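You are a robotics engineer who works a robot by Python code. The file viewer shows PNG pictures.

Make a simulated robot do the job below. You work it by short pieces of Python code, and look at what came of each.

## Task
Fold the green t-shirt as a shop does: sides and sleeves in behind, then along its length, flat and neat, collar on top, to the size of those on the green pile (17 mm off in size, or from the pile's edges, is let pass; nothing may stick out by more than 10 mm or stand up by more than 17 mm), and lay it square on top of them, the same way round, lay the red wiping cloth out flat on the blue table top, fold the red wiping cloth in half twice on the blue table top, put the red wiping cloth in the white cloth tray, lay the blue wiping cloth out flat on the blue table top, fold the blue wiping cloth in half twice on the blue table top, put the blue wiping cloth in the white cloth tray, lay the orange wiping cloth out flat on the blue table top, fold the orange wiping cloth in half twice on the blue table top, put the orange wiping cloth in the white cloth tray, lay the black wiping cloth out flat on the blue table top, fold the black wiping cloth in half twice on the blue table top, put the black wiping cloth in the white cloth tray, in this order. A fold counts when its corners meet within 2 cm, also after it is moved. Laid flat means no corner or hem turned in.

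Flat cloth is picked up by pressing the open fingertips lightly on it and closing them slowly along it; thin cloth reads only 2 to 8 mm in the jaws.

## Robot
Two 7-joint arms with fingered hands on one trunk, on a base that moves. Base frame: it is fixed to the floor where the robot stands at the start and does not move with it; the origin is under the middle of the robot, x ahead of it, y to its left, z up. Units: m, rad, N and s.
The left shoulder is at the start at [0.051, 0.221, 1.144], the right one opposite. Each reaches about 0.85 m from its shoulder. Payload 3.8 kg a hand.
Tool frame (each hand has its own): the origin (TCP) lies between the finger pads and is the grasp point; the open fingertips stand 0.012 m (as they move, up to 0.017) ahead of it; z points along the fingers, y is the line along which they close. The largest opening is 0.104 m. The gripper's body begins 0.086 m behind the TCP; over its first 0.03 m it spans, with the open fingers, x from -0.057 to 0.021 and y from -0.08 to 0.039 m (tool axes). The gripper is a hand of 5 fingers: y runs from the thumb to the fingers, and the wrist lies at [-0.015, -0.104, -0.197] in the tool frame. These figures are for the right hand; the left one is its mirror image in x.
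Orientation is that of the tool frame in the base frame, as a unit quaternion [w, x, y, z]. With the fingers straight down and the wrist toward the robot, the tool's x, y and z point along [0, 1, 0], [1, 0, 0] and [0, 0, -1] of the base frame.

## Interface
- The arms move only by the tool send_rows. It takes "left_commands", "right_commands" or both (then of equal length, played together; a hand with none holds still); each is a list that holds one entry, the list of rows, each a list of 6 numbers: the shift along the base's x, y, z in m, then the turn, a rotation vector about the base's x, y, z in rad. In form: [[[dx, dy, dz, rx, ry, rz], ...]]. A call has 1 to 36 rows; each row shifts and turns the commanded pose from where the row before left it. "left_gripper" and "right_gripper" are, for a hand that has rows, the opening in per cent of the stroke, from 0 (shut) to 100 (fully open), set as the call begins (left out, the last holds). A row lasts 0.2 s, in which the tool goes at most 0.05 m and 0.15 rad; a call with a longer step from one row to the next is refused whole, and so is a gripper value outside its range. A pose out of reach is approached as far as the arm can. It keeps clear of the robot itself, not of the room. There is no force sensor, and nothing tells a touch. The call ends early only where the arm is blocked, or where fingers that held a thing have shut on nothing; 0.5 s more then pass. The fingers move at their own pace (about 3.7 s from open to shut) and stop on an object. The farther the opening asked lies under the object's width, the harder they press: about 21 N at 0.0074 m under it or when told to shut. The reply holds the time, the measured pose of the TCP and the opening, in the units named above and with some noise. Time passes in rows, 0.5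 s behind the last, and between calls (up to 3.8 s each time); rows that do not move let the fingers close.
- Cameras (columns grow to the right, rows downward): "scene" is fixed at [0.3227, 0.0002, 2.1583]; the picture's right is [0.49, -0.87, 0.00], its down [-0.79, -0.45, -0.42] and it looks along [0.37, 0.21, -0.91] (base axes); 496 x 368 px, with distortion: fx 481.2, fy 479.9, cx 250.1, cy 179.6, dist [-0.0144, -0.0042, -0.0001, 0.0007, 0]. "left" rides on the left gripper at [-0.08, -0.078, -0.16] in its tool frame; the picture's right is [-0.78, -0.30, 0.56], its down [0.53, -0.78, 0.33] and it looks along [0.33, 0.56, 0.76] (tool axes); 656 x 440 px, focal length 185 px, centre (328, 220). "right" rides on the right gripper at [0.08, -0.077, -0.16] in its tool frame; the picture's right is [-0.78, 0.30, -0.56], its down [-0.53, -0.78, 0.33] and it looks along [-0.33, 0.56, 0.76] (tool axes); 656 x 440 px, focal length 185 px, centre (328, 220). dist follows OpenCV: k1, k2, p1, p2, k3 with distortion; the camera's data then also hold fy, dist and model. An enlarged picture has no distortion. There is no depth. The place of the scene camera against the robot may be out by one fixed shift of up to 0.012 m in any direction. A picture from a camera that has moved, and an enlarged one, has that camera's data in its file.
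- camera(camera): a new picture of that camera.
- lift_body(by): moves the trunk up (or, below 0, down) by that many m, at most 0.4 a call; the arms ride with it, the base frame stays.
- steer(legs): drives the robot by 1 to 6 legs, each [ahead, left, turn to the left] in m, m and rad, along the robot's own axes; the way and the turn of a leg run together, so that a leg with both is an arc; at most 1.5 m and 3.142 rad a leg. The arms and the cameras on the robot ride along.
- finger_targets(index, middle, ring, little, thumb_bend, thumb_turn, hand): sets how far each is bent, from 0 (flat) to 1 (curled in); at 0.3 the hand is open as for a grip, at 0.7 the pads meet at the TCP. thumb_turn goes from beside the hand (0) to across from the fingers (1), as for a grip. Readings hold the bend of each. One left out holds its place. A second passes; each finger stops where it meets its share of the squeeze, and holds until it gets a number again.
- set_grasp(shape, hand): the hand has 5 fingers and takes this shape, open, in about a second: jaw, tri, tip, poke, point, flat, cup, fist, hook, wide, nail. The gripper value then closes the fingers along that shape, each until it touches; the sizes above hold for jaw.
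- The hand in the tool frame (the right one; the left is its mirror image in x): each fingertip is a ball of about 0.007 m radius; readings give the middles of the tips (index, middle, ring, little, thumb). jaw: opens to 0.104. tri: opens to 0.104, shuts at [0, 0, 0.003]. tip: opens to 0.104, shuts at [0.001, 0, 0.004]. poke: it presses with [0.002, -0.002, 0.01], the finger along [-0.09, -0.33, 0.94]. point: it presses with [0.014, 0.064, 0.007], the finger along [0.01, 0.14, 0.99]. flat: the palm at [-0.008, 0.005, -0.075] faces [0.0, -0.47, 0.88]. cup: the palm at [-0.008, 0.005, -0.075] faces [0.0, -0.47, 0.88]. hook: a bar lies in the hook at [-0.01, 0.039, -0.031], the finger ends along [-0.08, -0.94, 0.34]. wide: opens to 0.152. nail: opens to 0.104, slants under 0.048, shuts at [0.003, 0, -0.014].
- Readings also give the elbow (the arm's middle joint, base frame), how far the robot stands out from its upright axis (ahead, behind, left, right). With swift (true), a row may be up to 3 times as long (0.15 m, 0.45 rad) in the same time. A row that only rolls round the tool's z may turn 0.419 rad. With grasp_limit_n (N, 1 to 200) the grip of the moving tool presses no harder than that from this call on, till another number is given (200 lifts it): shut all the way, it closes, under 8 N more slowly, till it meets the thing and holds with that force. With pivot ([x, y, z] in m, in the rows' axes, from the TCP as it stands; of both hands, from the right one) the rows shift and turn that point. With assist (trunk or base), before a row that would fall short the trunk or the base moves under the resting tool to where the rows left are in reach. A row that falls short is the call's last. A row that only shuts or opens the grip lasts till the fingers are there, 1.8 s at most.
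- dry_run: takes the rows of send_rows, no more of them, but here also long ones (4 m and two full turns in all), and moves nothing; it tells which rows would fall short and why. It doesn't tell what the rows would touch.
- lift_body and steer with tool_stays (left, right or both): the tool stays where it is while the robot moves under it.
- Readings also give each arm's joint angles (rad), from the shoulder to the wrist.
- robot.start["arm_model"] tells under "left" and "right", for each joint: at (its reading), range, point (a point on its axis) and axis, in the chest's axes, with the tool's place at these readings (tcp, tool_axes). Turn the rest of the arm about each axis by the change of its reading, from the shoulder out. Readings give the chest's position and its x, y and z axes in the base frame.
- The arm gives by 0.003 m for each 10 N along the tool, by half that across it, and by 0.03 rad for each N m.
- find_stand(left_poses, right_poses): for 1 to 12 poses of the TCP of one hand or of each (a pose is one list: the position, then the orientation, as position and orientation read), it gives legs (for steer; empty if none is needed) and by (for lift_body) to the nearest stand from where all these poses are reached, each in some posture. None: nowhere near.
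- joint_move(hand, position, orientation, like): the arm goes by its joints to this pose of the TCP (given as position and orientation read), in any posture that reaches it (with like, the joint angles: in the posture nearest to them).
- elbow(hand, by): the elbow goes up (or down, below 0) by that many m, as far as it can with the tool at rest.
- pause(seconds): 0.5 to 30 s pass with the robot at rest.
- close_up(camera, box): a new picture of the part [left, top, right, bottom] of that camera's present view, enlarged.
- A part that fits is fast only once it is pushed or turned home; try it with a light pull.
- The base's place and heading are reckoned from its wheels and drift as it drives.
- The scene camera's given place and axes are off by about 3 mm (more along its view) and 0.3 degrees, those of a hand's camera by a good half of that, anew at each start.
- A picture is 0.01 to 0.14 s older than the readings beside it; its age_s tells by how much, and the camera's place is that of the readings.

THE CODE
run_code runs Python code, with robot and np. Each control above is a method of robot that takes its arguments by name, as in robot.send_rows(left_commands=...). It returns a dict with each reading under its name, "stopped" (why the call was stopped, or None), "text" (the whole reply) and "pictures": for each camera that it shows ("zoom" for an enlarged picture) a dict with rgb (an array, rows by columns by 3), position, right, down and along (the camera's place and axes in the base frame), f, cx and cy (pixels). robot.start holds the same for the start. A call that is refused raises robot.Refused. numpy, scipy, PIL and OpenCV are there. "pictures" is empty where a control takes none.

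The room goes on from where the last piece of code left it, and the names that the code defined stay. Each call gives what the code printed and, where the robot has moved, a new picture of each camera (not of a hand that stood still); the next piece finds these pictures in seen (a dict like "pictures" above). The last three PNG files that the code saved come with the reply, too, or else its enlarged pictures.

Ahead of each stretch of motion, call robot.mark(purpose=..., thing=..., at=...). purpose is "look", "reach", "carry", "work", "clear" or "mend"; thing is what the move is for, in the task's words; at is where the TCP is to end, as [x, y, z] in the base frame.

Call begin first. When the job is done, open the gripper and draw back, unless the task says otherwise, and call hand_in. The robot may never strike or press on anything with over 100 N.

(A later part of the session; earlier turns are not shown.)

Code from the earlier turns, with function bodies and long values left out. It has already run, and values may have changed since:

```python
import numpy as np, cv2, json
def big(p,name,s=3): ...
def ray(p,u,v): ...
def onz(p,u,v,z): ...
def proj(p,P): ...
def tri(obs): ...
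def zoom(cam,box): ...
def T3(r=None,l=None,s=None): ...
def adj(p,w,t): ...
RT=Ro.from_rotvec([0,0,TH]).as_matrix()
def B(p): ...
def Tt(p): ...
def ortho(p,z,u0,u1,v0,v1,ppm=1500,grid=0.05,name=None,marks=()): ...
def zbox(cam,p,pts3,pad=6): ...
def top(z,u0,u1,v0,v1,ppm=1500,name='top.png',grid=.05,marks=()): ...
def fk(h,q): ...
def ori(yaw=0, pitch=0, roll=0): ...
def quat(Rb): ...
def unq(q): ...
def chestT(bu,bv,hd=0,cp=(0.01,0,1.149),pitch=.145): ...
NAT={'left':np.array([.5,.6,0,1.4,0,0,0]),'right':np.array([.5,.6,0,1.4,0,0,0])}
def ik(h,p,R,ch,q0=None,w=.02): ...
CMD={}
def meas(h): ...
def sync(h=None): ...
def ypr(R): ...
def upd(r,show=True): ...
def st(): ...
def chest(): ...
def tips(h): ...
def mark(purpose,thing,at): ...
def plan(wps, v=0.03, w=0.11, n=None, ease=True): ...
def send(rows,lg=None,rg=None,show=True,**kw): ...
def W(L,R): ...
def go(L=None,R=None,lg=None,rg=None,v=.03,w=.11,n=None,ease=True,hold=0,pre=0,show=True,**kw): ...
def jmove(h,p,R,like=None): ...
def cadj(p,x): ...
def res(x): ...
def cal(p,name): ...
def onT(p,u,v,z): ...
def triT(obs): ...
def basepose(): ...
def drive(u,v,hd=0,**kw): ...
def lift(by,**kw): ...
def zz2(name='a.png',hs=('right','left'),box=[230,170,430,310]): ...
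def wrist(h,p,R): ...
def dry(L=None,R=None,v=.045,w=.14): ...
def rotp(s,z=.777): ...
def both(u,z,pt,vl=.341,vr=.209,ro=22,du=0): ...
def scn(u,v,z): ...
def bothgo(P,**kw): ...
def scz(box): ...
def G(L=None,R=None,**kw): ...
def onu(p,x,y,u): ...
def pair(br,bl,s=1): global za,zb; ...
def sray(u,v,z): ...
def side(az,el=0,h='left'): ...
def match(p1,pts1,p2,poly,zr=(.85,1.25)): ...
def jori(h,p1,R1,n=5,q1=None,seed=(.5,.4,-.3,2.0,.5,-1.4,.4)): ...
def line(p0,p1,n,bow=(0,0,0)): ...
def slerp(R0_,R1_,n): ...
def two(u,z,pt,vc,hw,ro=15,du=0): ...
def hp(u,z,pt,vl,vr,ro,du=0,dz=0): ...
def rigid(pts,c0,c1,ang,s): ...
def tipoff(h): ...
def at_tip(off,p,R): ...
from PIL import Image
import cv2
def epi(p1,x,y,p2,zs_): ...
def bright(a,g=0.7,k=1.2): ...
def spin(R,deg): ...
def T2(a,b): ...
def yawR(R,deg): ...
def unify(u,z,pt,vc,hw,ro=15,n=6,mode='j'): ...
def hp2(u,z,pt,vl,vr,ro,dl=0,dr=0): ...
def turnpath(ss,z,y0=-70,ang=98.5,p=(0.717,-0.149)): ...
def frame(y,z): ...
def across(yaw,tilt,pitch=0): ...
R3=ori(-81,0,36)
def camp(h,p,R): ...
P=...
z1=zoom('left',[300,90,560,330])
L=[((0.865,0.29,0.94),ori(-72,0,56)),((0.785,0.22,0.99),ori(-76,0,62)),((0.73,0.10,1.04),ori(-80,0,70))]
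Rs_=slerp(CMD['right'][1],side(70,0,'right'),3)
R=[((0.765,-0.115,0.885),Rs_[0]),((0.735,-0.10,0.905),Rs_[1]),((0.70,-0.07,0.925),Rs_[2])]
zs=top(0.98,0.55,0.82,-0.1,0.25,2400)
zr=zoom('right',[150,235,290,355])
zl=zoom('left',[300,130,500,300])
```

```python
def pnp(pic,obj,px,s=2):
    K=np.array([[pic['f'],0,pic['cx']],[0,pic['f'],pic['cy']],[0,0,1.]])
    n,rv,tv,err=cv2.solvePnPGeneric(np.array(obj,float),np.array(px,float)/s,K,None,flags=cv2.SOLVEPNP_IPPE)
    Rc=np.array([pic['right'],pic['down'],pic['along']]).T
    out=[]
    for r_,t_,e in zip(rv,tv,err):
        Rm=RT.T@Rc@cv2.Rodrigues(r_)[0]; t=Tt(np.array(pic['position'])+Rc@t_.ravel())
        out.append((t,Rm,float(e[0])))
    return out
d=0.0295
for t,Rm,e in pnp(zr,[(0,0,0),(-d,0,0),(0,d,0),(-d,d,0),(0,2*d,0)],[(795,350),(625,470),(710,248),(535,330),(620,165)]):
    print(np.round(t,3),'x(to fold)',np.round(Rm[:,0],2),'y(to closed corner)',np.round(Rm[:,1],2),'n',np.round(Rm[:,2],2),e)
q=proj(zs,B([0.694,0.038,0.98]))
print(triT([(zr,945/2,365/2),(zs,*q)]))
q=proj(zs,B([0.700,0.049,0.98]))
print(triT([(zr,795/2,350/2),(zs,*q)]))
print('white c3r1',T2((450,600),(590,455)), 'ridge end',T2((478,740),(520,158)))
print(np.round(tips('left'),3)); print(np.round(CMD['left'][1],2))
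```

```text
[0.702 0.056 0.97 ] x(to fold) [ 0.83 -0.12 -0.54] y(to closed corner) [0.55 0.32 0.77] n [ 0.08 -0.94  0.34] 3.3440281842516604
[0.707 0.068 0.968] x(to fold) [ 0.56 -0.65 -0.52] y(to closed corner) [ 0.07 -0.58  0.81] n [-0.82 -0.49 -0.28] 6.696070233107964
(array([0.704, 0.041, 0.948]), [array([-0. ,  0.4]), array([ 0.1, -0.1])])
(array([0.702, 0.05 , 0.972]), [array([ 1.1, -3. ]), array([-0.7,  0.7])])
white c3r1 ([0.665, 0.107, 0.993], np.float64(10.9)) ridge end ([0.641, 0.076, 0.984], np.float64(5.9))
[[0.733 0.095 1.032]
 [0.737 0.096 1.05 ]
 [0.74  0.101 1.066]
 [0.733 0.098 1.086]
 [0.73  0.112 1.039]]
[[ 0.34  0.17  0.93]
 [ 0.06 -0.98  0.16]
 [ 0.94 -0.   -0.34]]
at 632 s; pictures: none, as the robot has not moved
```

```python
print({i:np.round(j['range'],2).tolist() for i,j in enumerate(robot.start['arm_model']['left']['joints'])} if 'joints' in robot.start['arm_model']['left'] else robot.start['arm_model']['left'].keys())
pL0,RL0=CMD['left']
cor_t=RL0.T@(np.array([0.704,0.041,0.948])-pL0); x_t=RL0.T@np.array([0.83,-0.12,-0.54]); y_t=RL0.T@np.array([0.55,0.32,0.77])
for yaw,ro in((-150,100),(-140,95),(-130,95)):
    pL=np.array([0.68,0.08,1.09]);RL=ori(yaw,0,ro)
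    c=pL+RL@cor_t;x=RL@x_t;y=RL@y_t
    print(yaw,np.round(c,3),np.round(x,2),np.round(y,2),np.round(wrist('left',pL,RL),3));dry(L=[(pL,RL)])
    az=np.degrees(np.arctan2(-x[1],-x[0]));RR=side(az,18,'right');pR=c-0.018*x+0.025*y
    print(az,np.round(pR,3),np.round(wrist('right',pR,RR),3),np.round(camp('right',pR,RR),3));dry(R=[(pR,RR)])
```

```text
dict_keys(['at', 'range', 'point', 'axis', 'slides', 'tcp', 'tool_axes'])
-150 [0.641 0.04  0.992] [ 0.25 -0.96 -0.07] [ 0.26 -0.    0.97] [0.672 0.302 1.071]
dry ok
104.71533927762898 [0.643 0.057 1.018] [ 0.589 -0.146  0.943] [ 0.612 -0.133  1.044]
dry ok
-140 [0.643 0.041 0.991] [ 0.41 -0.9  -0.15] [ 0.31 -0.02  0.95] [0.633 0.298 1.088]
dry ok
114.56671521793844 [0.643 0.056 1.018] [ 0.625 -0.153  0.943] [ 0.646 -0.137  1.045]
dry ok
-130 [0.65  0.035 0.991] [ 0.56 -0.81 -0.15] [0.31 0.03 0.95] [0.596 0.287 1.088]
dry ok
124.56671521793842 [0.648 0.05  1.018] [ 0.666 -0.159  0.943] [ 0.684 -0.14   1.045]
dry ok
at 632 s; pictures: scene
```

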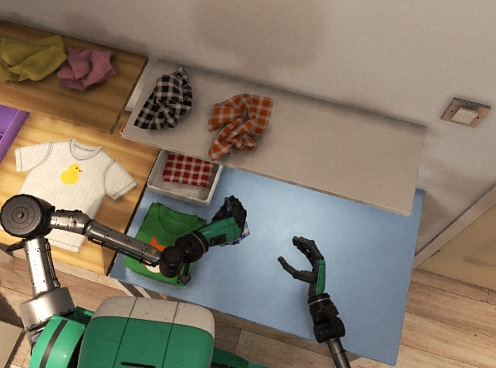

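```python
pL=np.array([0.68,0.08,1.09]);RL=ori(-150,0,100)
RR=side(100,18,'right');pR=np.array([0.643,0.057,1.018])-0.07*RR[:,2]
mark('mend','blue wiping cloth',pR)
G([(pL,RL)],[(pR,RR)],v=0.025,w=0.11,rg=45)
zr=zoom('right',[200,150,380,330]); zl=zoom('left',[300,100,520,300])
Image.fromarray(bright(zr['rgb'],0.75,1.1)).resize((1312,880),Image.LANCZOS).save('r.png')
Image.fromarray(bright(zl['rgb'],0.6,1.2)).resize((1312,880),Image.LANCZOS).save('l.png')
zs=top(1.0,0.56,0.76,-0.06,0.18,3600)
```

```text
dry ok
l [0.68 0.08 1.09] [-150.2   -0.    99.9] err [-0.2  0.3  0.4] w 0.0 elb [0.471 0.56  1.025] q [ 1.36  0.97 -1.15  2.03 -0.15  0.7  -0.03]
r [ 0.654 -0.009  0.997] [  9.9  -0.1 108.3] err [-0.2 -0.3  0.1] w 0.0473 elb [ 0.323 -0.389  1.01 ] q [ 0.24  1.34 -0.49  2.15  0.45  0.61  2.44]
at 636 s; pictures: scene, right, left, r.png, l.png, top.png
```

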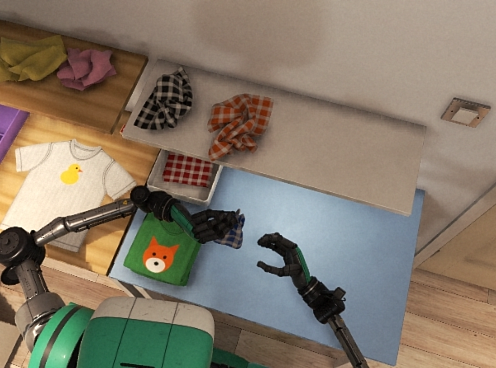

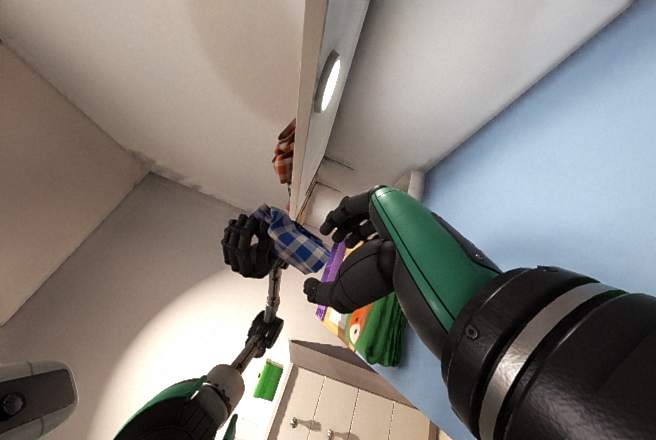

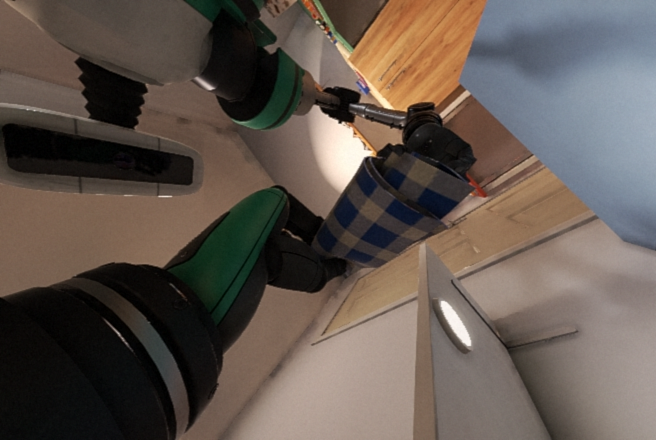

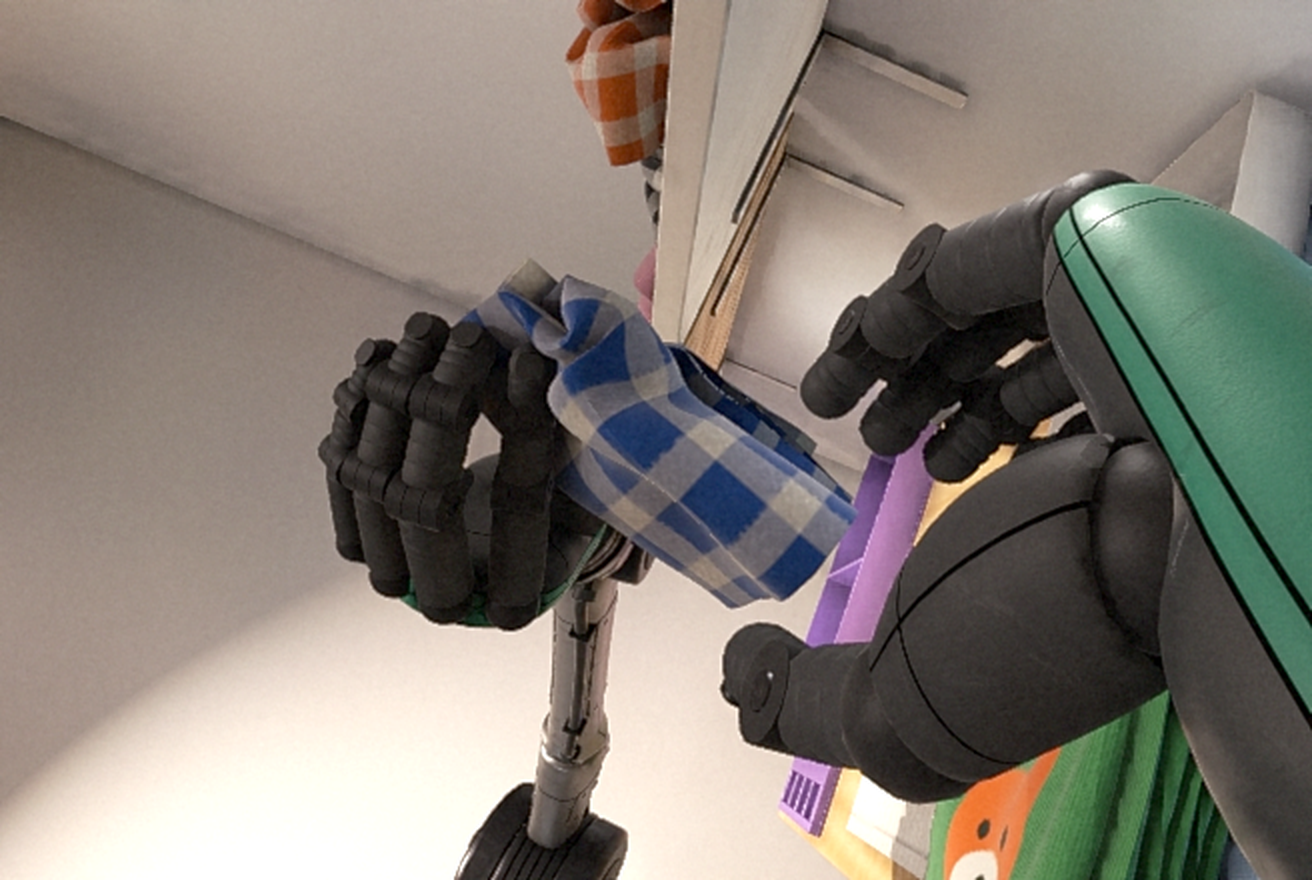

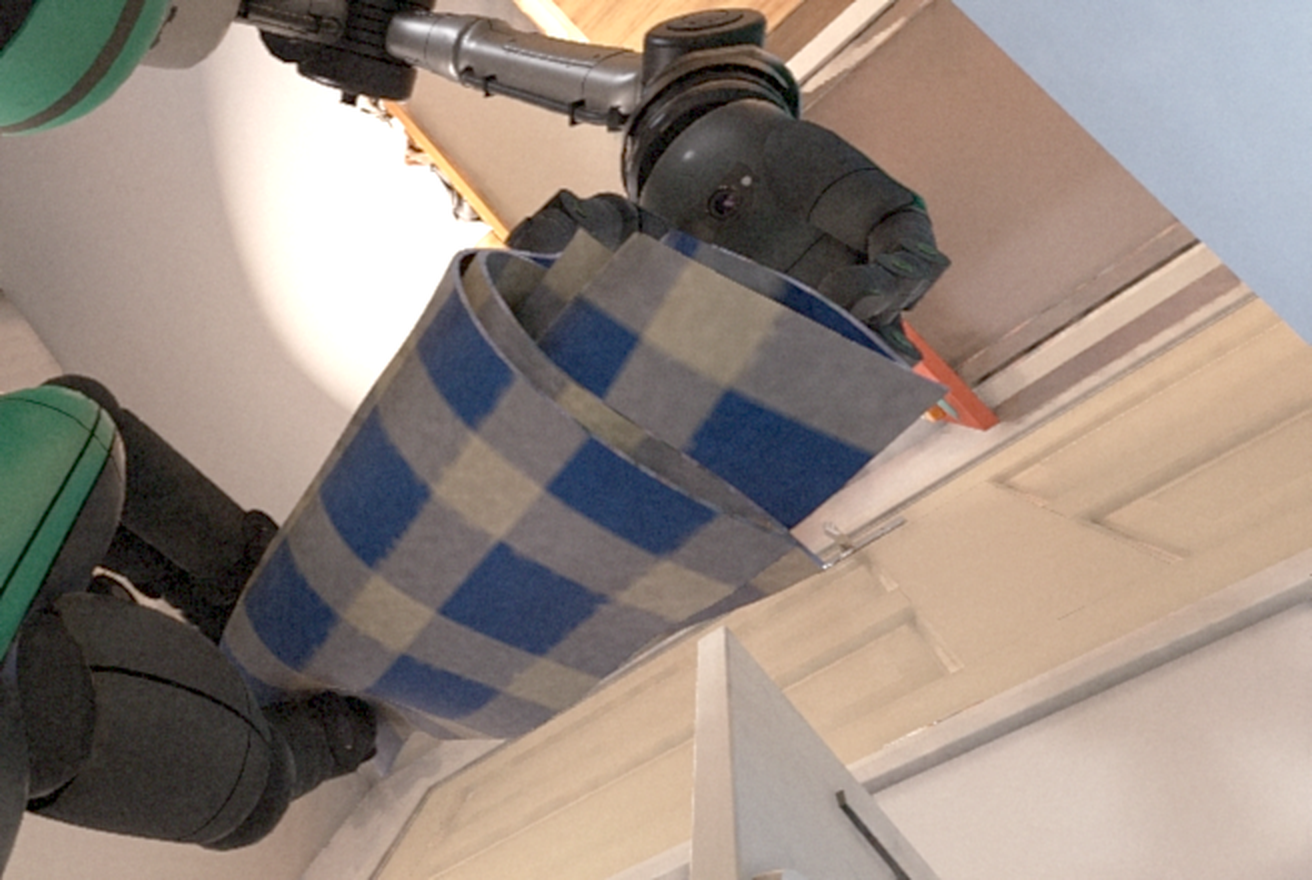

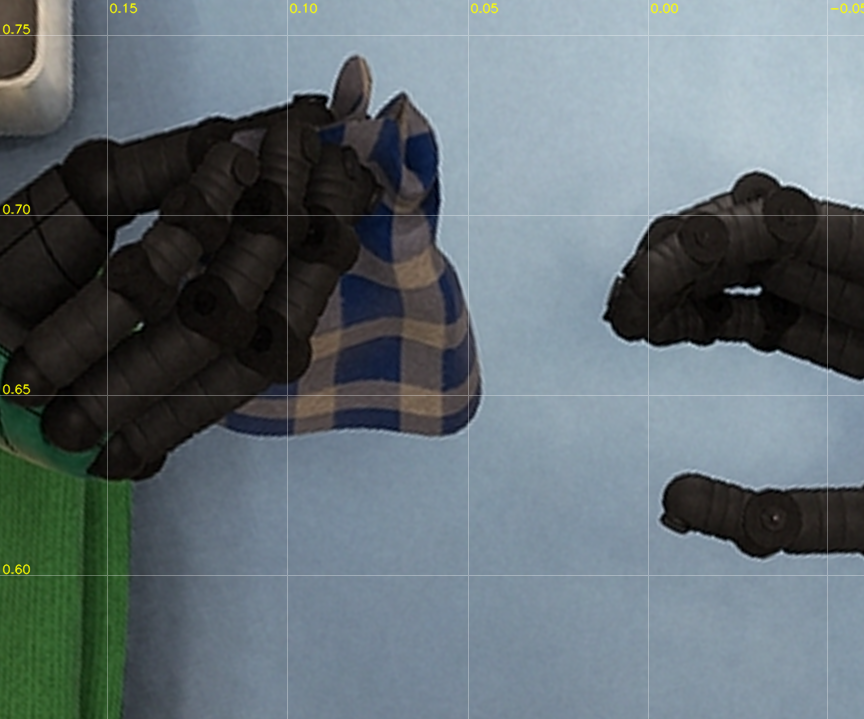

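```python
q=proj(zs,B([0.647,0.063,1.0])); print('c5r1',triT([(zr,808/2,505/2),(zs,*q)]))
q=proj(zs,B([0.648,0.093,1.0])); print('c4r1',triT([(zr,720/2,570/2),(zs,*q)]))
q=proj(zs,B([0.668,0.063,1.0])); print('c5r2',triT([(zr,715/2,440/2),(zs,*q)]))
print('ply3 corner');[print(e) for e in epi(zl,945/2,390/2,zr,np.arange(0.975,1.0,0.004))]
print('ply1 corner');[print(e) for e in epi(zl,822/2,567/2,zr,np.arange(1.0,1.02,0.004))]
z5=zoom('right',[270,215,350,290]);Image.fromarray(bright(z5['rgb'],0.6,1.2)).resize((1312,880),Image.LANCZOS).save('r.png')
print(np.round(Tt(zl['position']),3))
```

```text
c5r1 (array([0.661, 0.062, 0.989]), [array([-2.8, 18.9]), array([  6.7, -12.5])])
c4r1 (array([0.648, 0.092, 1.006]), [array([-0.4,  2.6]), array([ 0.8, -1.9])])
c5r2 (array([0.67 , 0.059, 1.022]), [array([-2.3, 14.3]), array([ 5.7, -9.4])])
ply3 corner
(np.float64(0.975), [0.687, 0.175], 402, 268)
(np.float64(0.979), [0.682, 0.205], 389, 276)
(np.float64(0.983), [0.677, 0.235], 378, 283)
(np.float64(0.987), [0.672, 0.264], 368, 290)
(np.float64(0.991), [0.667, 0.294], 359, 296)
(np.float64(0.995), [0.663, 0.324], 351, 301)
(np.float64(0.999), [0.658, 0.354], 344, 306)
ply1 corner
(np.float64(1.0), [0.754, -0.072], 527, -12)
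(np.float64(1.004), [0.774, -0.152], 677, -306)
(np.float64(1.008), [0.793, -0.231], 1252, -1432)
(np.float64(1.012), [0.813, -0.311], -2106, 5148)
(np.float64(1.016), [0.833, -0.391], -266, 1543)
(np.float64(1.02), [0.853, -0.471], -32, 1084)
[0.676 0.244 0.984]
at 636 s; pictures: r.png
```

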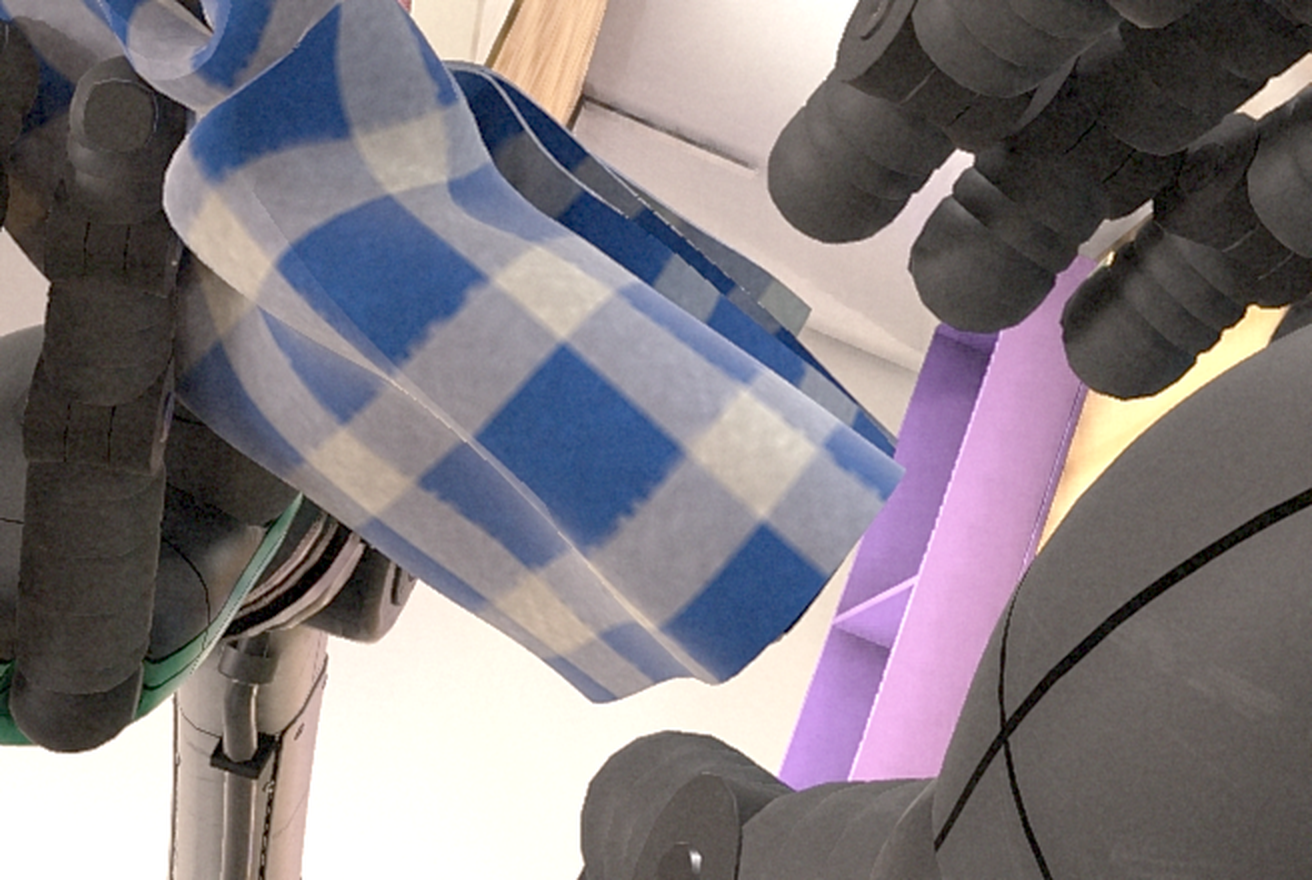

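```python
def onv(pic,x,y,v):
    a=onT(pic,x,y,0.9); c=Tt(pic['position']); d=a-c; return c+d*(v-c[1])/d[1]
q=proj(zs,B([0.647,0.063,1.0])); print('c5r1',triT([(z5,625/2,590/2),(zs,*q)]))
q=proj(zs,B([0.648,0.093,1.0])); print('c4r1',triT([(z5,535/2,620/2),(zs,*q)]))
for v in (0.046,0.05,0.055): print(v,'c6r1',np.round(onv(z5,375,225,v),3),'c6r2',np.round(onv(z5,275,142,v),3),'bottom',np.round(onv(z5,430,268,v),3),'sil',np.round(onv(z5,452,235,v+0.008),3))
for v in (0.10,0.12,0.14): print(v,'ply1 corner',np.round(onv(z5,405,155,v),3),np.round(onv(zl,411,283,v),3),'ply3',np.round(onv(z5,447,222,v),3),np.round(onv(zl,472,195,v),3))
```

```text
c5r1 (array([0.647, 0.063, 1.003]), [array([-0.9,  6.1]), array([ 0.7, -1.7])])
c4r1 (array([0.645, 0.091, 1.011]), [array([-0.2,  1.3]), array([ 0.2, -0.4])])
0.046 c6r1 [0.666 0.046 0.998] c6r2 [0.675 0.046 1.026] bottom [0.662 0.046 0.982] sil [0.673 0.054 0.979]
0.05 c6r1 [0.667 0.05  0.997] c6r2 [0.676 0.05  1.026] bottom [0.663 0.05  0.982] sil [0.674 0.058 0.978]
0.055 c6r1 [0.668 0.055 0.997] c6r2 [0.677 0.055 1.026] bottom [0.664 0.055 0.981] sil [0.675 0.063 0.977]
0.1 ply1 corner [0.701 0.1   0.991] [0.711 0.1   0.991] ply3 [0.688 0.1   0.973] [0.699 0.1   0.965]
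0.12 ply1 corner [0.707 0.12  0.989] [0.706 0.12  0.99 ] ply3 [0.693 0.12  0.97 ] [0.696 0.12  0.968]
0.14 ply1 corner [0.714 0.14  0.987] [0.701 0.14  0.989] ply3 [0.698 0.14  0.966] [0.692 0.14  0.97 ]
at 636 s; pictures: none, as the robot has not moved
```

```python
zt=np.array([np.cos(np.radians(96))*np.cos(np.radians(16)),np.sin(np.radians(96))*np.cos(np.radians(16)),np.sin(np.radians(16))])
xt=np.array([0.28,0,0.96]); xt=xt-zt*(xt@zt); xt/=np.linalg.norm(xt); RR2=np.array([xt,np.cross(zt,xt),zt]).T
print(np.round(RR2,2),np.round(CMD['right'][1],2))
pg=np.array([0.663,0.058,1.007])
mark('mend','blue wiping cloth',pg)
G(R=[(pg-0.035*zt,RR2),(pg,RR2)],v=0.015)
z5=zoom('right',[250,180,390,320]);Image.fromarray(bright(z5['rgb'],0.6,1.2)).resize((1312,880),Image.LANCZOS).save('r.png')
zs=top(1.005,0.58,0.76,-0.02,0.16,3600)
```

```text
[[ 0.31  0.94 -0.1 ]
 [-0.23  0.18  0.96]
 [ 0.92 -0.28  0.28]] [[ 0.05  0.98 -0.17]
 [-0.3   0.17  0.94]
 [ 0.95  0.    0.31]]
dry ok
l [0.679 0.08  1.09 ] [-150.     0.1  100.1] err [-0.6  0.1  0.2] w 0.0 elb [0.471 0.56  1.025] q [ 1.36  0.97 -1.15  2.03 -0.15  0.7  -0.03]
r [0.663 0.058 1.007] [ 10.6 -15.7 106.8] err [-0.2 -0.5 -0.2] w 0.0473 elb [ 0.356 -0.384  1.011] q [ 0.67  1.3  -0.84  2.29  0.37  0.22  2.75]
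at 637 s; pictures: scene, right, r.png, top.png
```

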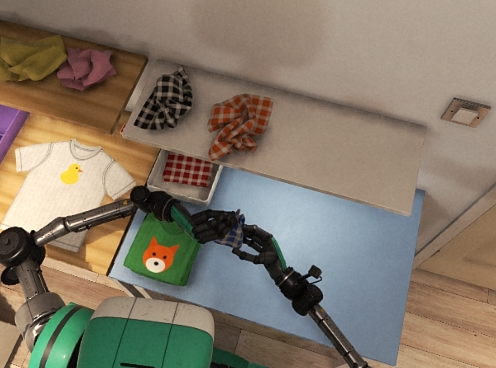

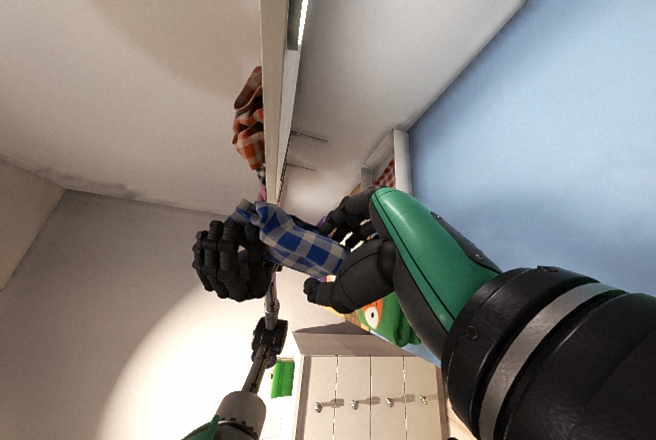

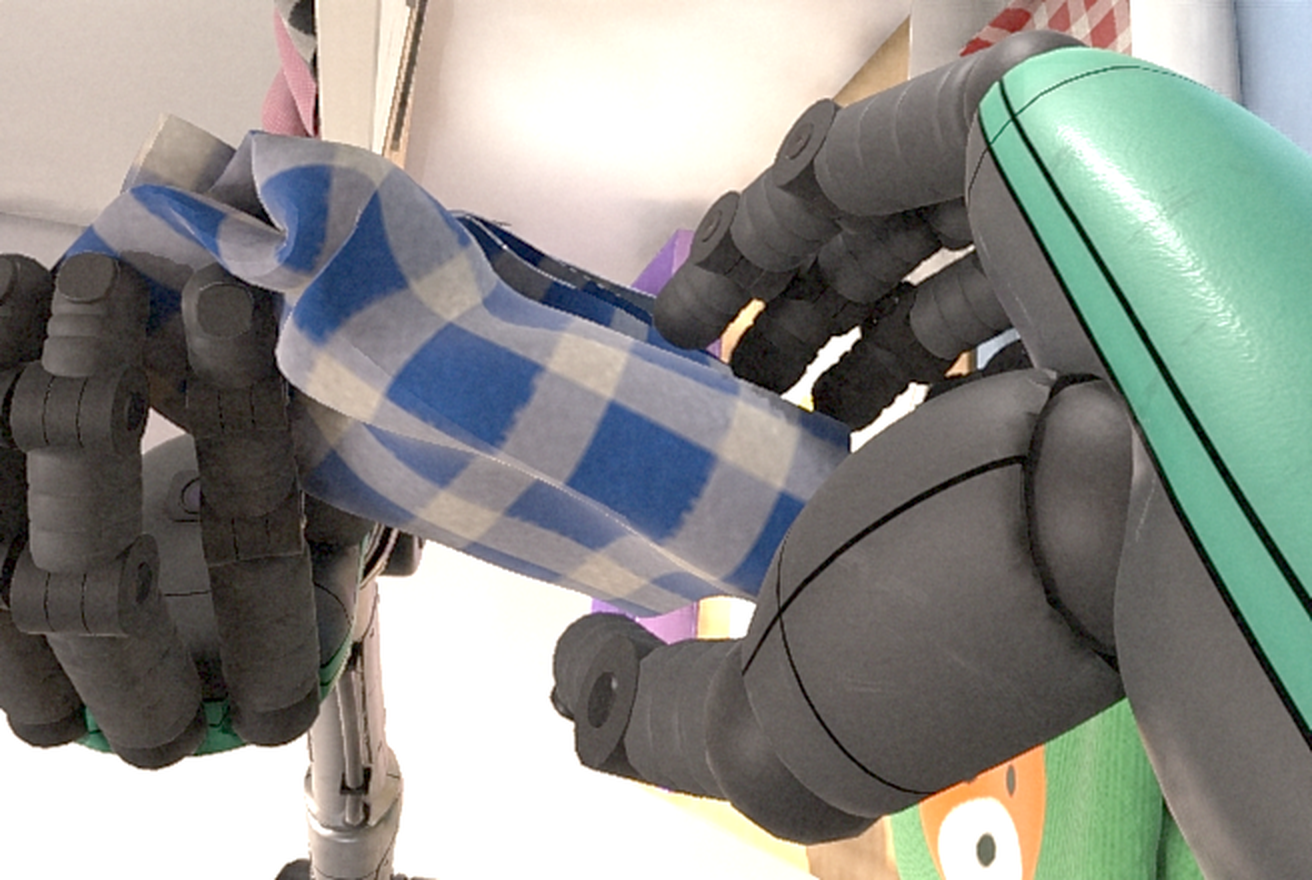

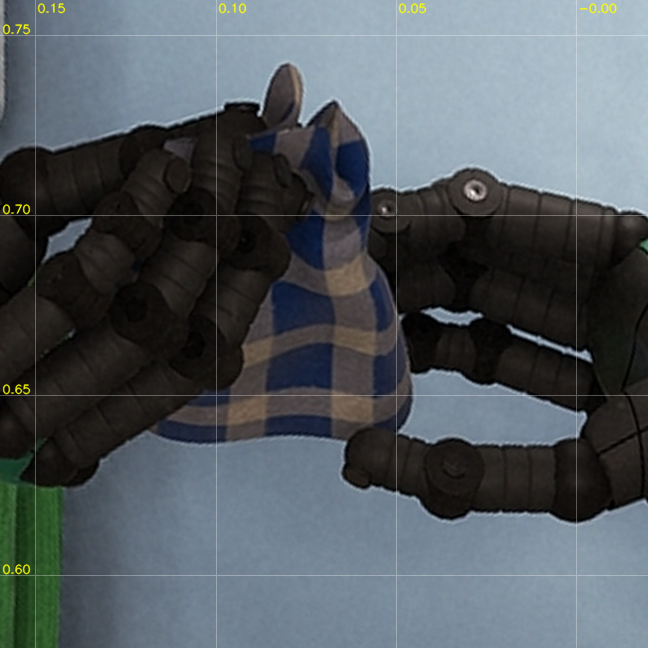

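```python
go(R=[(pg+0.004*zt,RR2)],rg=0,n=3,ease=False,hold=7)
z5=zoom('right',[250,180,390,320]);Image.fromarray(bright(z5['rgb'],0.6,1.2)).resize((1312,880),Image.LANCZOS).save('r.png')
zs=top(1.005,0.58,0.76,-0.02,0.16,3600)
```

```text
l [0.679 0.08  1.09 ] [-150.     0.1   99.9] err [-0.6 -0.   0.2] w 0.0 elb [0.471 0.56  1.025] q [ 1.36  0.97 -1.15  2.03 -0.15  0.7  -0.02]
r [0.662 0.061 1.009] [ 10.6 -15.7 106.8] err [-0.2 -0.9  0.5] w 0.0 elb [ 0.358 -0.384  1.01 ] q [ 0.68  1.3  -0.84  2.29  0.37  0.21  2.75]
at 641 s; pictures: scene, right, r.png, top.png
```

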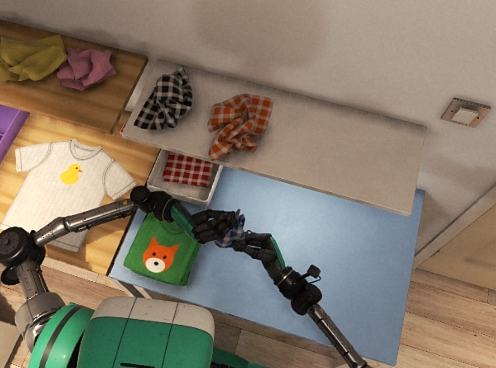

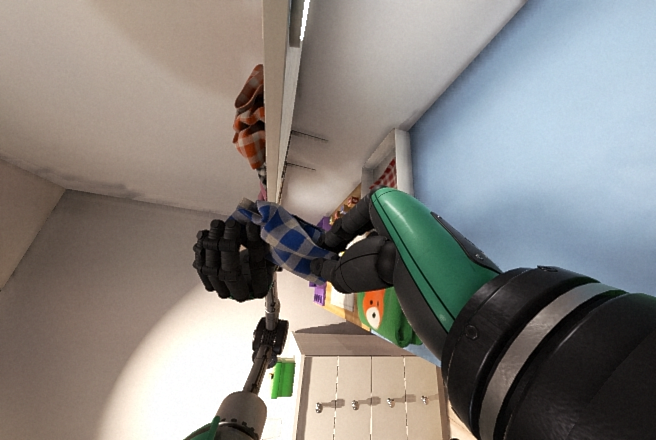

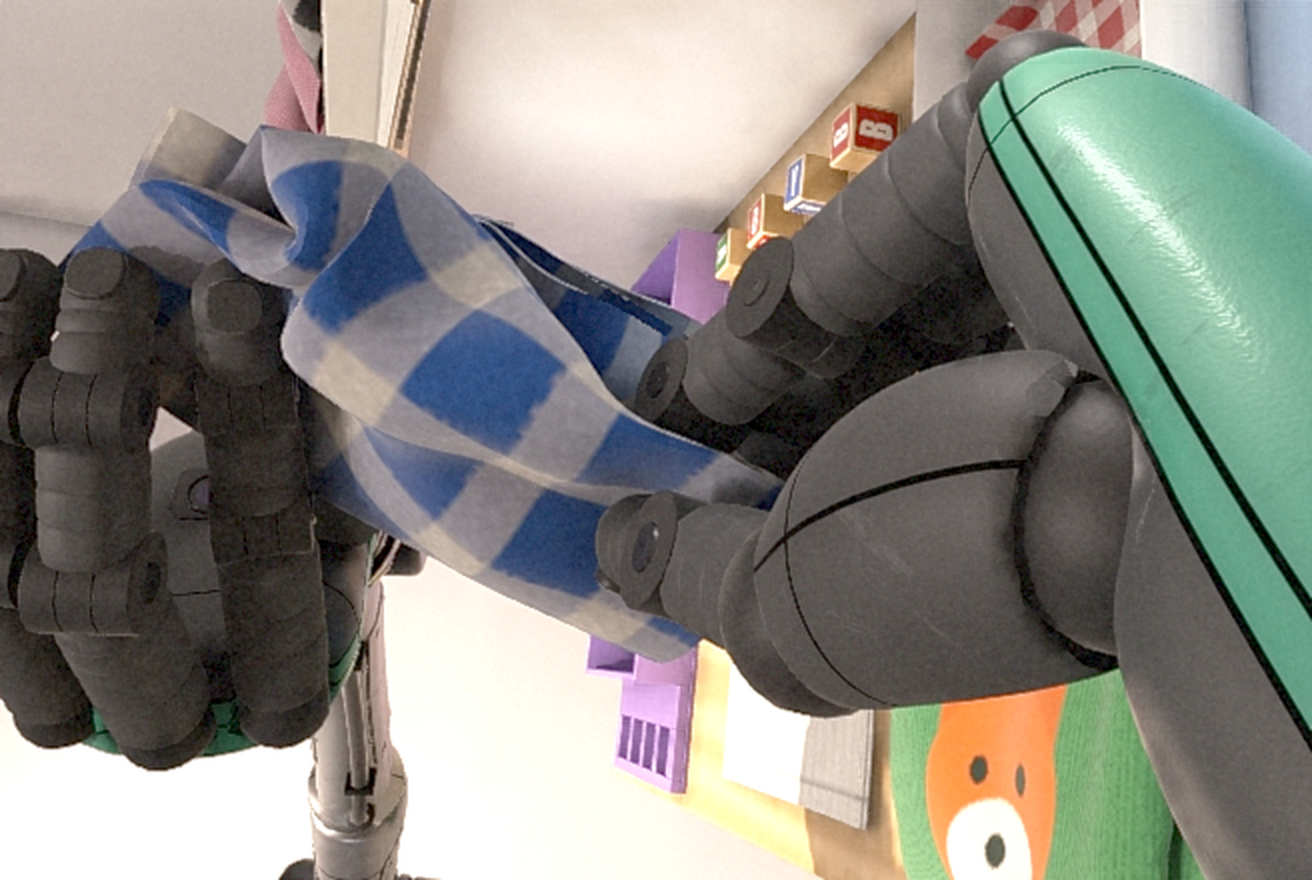

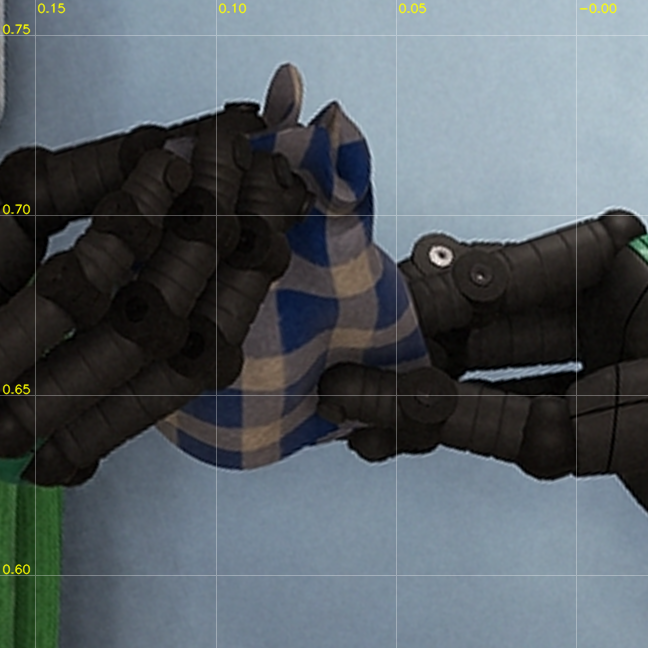

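```python
RRf=ori(0,20,22)
Rs_=slerp(CMD['right'][1],RRf,5)
L1=[((0.692,0.098,1.093),ori(-148,0,100)),((0.705,0.110,1.082),ori(-146,0,100))]
R1=[((0.677,0.056,1.022),Rs_[0]),((0.694,0.048,1.036),Rs_[1])]
mark('mend','blue wiping cloth',(0.72,0.05,1.03))
RLf=ori(0,20,-50)
Ls_=slerp(ori(-146,0,100),ori(-70,60,0),2)+slerp(ori(-70,60,0),RLf,2)
L2=[((0.70,0.17,1.085),ori(-144,0,100)),((0.69,0.21,1.075),Ls_[0]),((0.69,0.225,1.06),Ls_[1]),((0.70,0.225,1.045),Ls_[2]),((0.715,0.215,1.03),Ls_[3])]
R2=[((0.703,0.045,1.04),Rs_[2]),((0.712,0.045,1.038),Rs_[3]),((0.72,0.045,1.035),Rs_[4]),((0.72,0.045,1.035),Rs_[4]),((0.72,0.045,1.035),Rs_[4])]
for (p,Rm) in L2: print(np.round(wrist('left',p,Rm),3),np.round(camp('left',p,Rm),3),np.round(Rm[:,2],2))
for (p,Rm) in R2: print(np.round(wrist('right',p,Rm),3),np.round(camp('right',p,Rm),3))
dry(L1+L2,R1+R2)
```

```text
[0.669 0.39  1.066] [0.679 0.332 0.978] [ 0.58 -0.8   0.17]
[0.641 0.427 1.061] [0.588 0.359 1.001] [ 0.57 -0.79 -0.22]
[0.628 0.439 1.068] [0.554 0.364 1.072] [ 0.3  -0.81 -0.5 ]
[0.589 0.416 1.075] [0.549 0.327 1.114] [ 0.27 -0.78 -0.56]
[0.578 0.376 1.103] [0.586 0.286 1.158] [ 0.22 -0.77 -0.6 ]
[ 0.585 -0.121  1.132] [ 0.611 -0.037  1.191]
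[ 0.574 -0.085  1.156] [0.597 0.011 1.192]
[ 0.562 -0.043  1.166] [0.586 0.059 1.176]
[ 0.562 -0.043  1.166] [0.586 0.059 1.176]
[ 0.562 -0.043  1.166] [0.586 0.059 1.176]
left hand would fall short: row 25, 26, 27 (row 25: the arm can't take that pose from this posture; short by 0.005 m and 0.105 rad; another posture of the arm reaches the last pose; with assist the robot looks for a place from which the rows are in reach)
right hand would fall short: row 5, 6, 7 (row 5: joint 3, 7 at its end (1 is at the shoulder); short by 0.007 m and 0.14 rad; another posture of the arm reaches the last pose; with assist the robot looks for a place from which the rows are in reach)
at 641 s; pictures: scene
```

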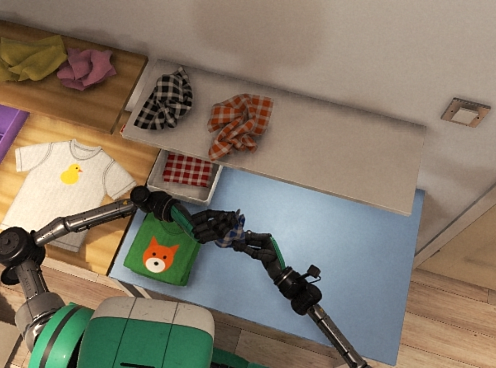

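```python
print(np.round(robot.start['arm_model']['right']['range'],2).tolist())
RRf=ori(0,28,25); pf=np.array([0.745,0.03,0.97])
Rs_=jori('right',pf,RRf,6)
for Rm in Rs_: print(np.round(Rm[:,2],2),np.round(Rm[:,0],2))
pr0=CMD['right'][0]
dry(R=[(pr0+(pf-pr0)*(i+1)/6,Rs_[i]) for i in range(6)])
RLf=ori(0,25,-50); plf=np.array([0.74,0.20,0.98])
Ls_=jori('left',plf,RLf,6)
for Rm in Ls_: print(np.round(Rm[:,2],2),np.round(Rm[:,0],2))
pl0=np.array([0.69,0.16,1.06])
dry(L=[(pl0,CMD['left'][1])]+[(pl0+(plf-pl0)*(i+1)/6,Ls_[i]) for i in range(6)])
```

```text
[[-1.15, 2.97], [-0.4, 2.57], [-2.57, 2.57], [0.03, 2.51], [-2.86, 2.86], [-2.01, 2.01], [-3.0, 3.0]]
[-0.01  1.    0.08] [ 0.05 -0.08  1.  ]
[ 0.13  0.99 -0.11] [-0.15  0.13  0.98]
[ 0.28  0.91 -0.3 ] [-0.25  0.37  0.89]
[ 0.4   0.78 -0.48] [-0.27  0.6   0.75]
[ 0.45  0.61 -0.65] [-0.23  0.79  0.57]
[ 0.43  0.42 -0.8 ] [-0.2   0.91  0.37]
dry ok
[ 0.66 -0.73  0.17] [0.19 0.37 0.91]
[ 0.77 -0.63  0.04] [0.44 0.58 0.69]
[ 0.79 -0.59 -0.17] [0.61 0.71 0.35]
[ 0.7  -0.61 -0.38] [ 0.64  0.76 -0.04]
[ 0.51 -0.68 -0.53] [ 0.54  0.73 -0.42]
[ 0.27 -0.77 -0.58] [ 0.32  0.64 -0.69]
dry ok
at 641 s; pictures: scene
```

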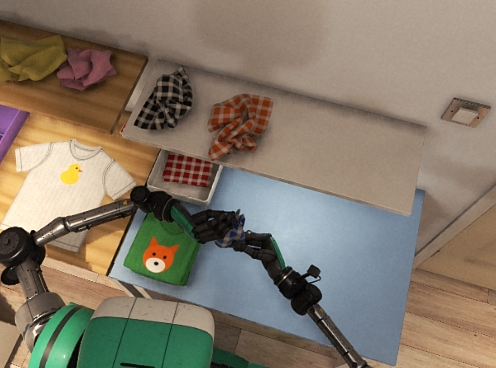

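```python
PR=[(pr0+(pf-pr0)*(i+1)/6,Rs_[i]) for i in range(6)]
RL_=CMD['left'][1]
L1=[(PR[0][0]+[0.012,0.03,0.075],RL_),(PR[1][0]+[0.005,0.042,0.068],RL_),(PR[2][0]+[-0.002,0.055,0.055],RL_)]
mark('mend','blue wiping cloth',PR[2][0])
G(L1,PR[:3],v=0.02,show=False)
pl0=np.array([0.69,0.175,1.04]); plf=np.array([0.74,0.205,0.985])
L2=[(pl0,RL_)]+[(pl0+(plf-pl0)*(i+1)/6+np.array([0,0.025,0])*np.sin(np.pi*(i+1)/6),Ls_[i]) for i in range(6)]
R2=[PR[2],PR[3],PR[4],PR[5],PR[5],PR[5],PR[5]]
mark('mend','blue wiping cloth',plf)
G(L2,R2,lg=45,pre=4,v=0.03,w=0.14)
pair([200,130,420,330],[250,130,470,330])
zs=top(0.94,0.62,0.84,-0.06,0.26,2800)
```

```text
dry ok
dry ok
l [0.739 0.205 0.986] [  0.2  25.1 -50.1] err [-0.9  0.1  0.7] w 0.047 elb [0.392 0.606 1.142] q [ 2.5   1.26 -2.49  2.32  2.87  0.29 -0.44]
r [0.745 0.03  0.971] [ 0.2 28.1 25.2] err [-0.1 -0.3  0.9] w 0.0 elb [ 0.426 -0.35   0.987] q [ 1.    1.05 -0.83  2.41  0.44 -1.02  1.36]
at 652 s; pictures: scene, right, left, a.png, top.png
```

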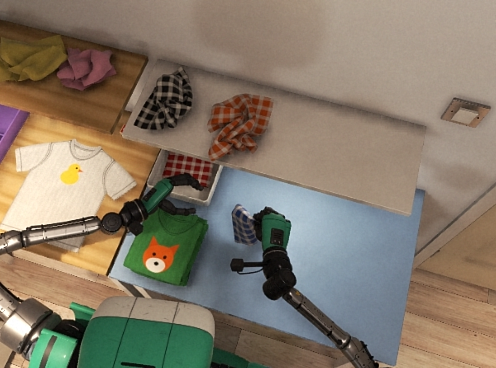

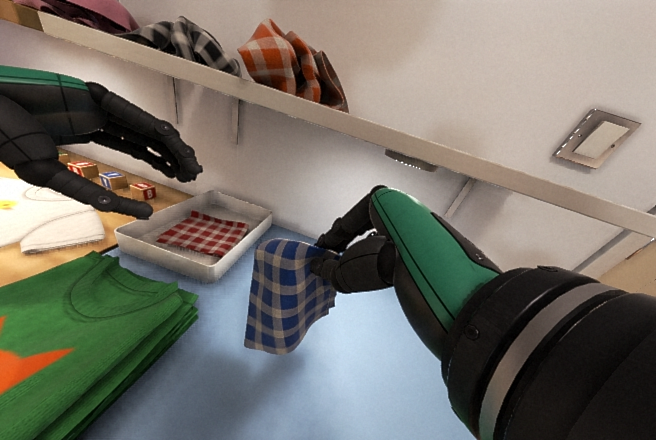

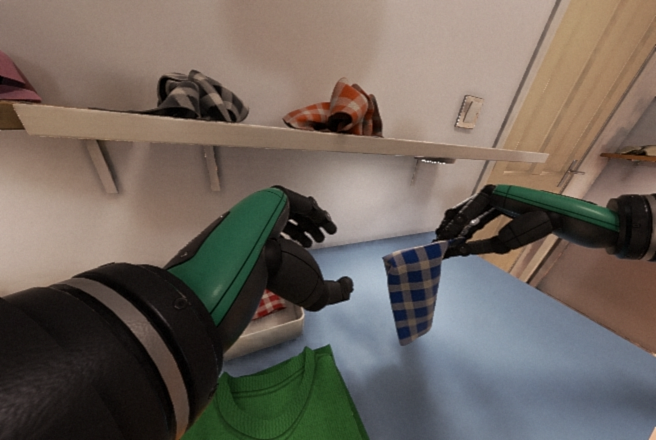

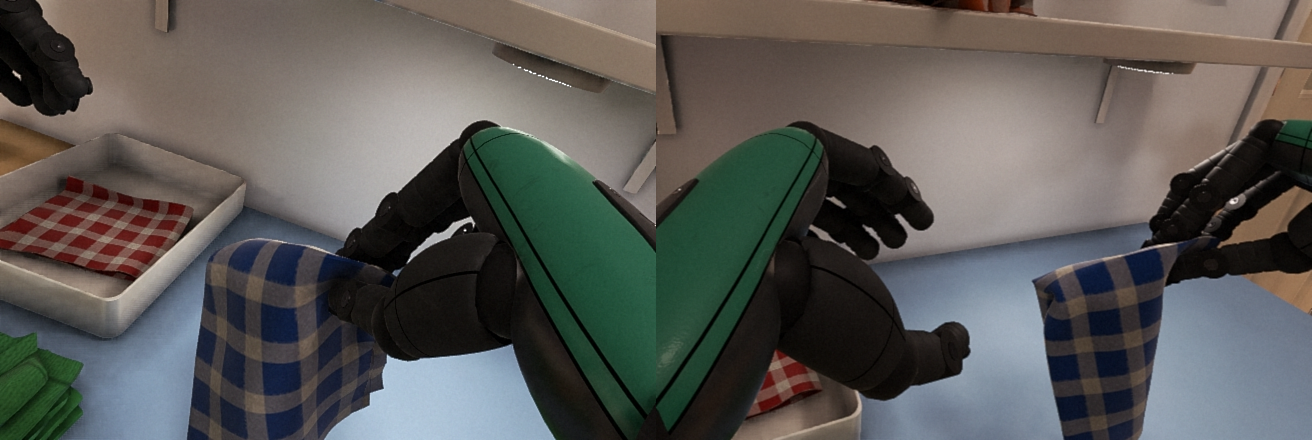

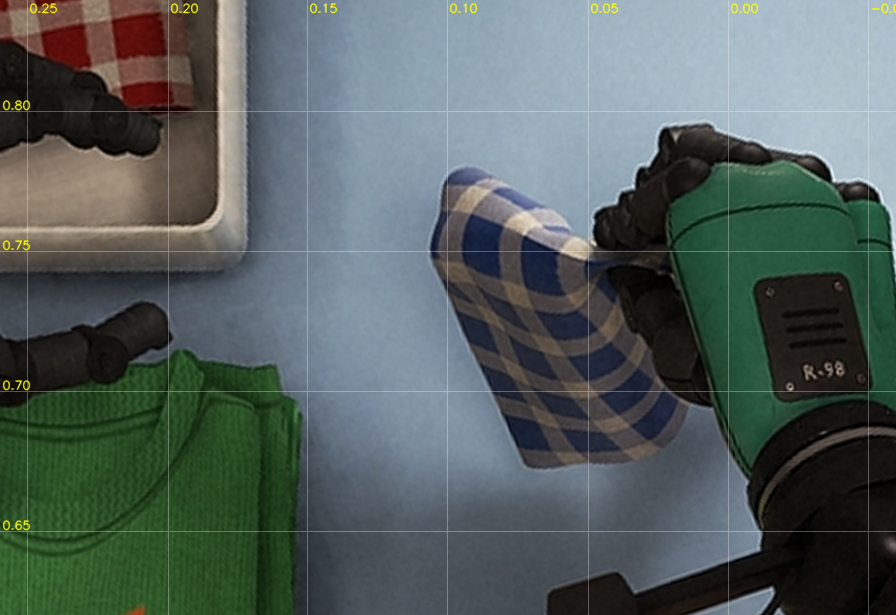

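```python
zr=zoom('right',[210,220,360,370]); zl=zoom('left',[350,225,480,355])
Image.fromarray(bright(zr['rgb'],0.7,1.1)).resize((1312,880),Image.LANCZOS).save('r.png')
Image.fromarray(bright(zl['rgb'],0.6,1.2)).resize((1312,880),Image.LANCZOS).save('l.png')
print(NAT)
```

```text
{'left': array([0.5, 0.6, 0. , 1.4, 0. , 0. , 0. ]), 'right': array([0.5, 0.6, 0. , 1.4, 0. , 0. , 0. ])}
at 652 s; pictures: r.png, l.png
```

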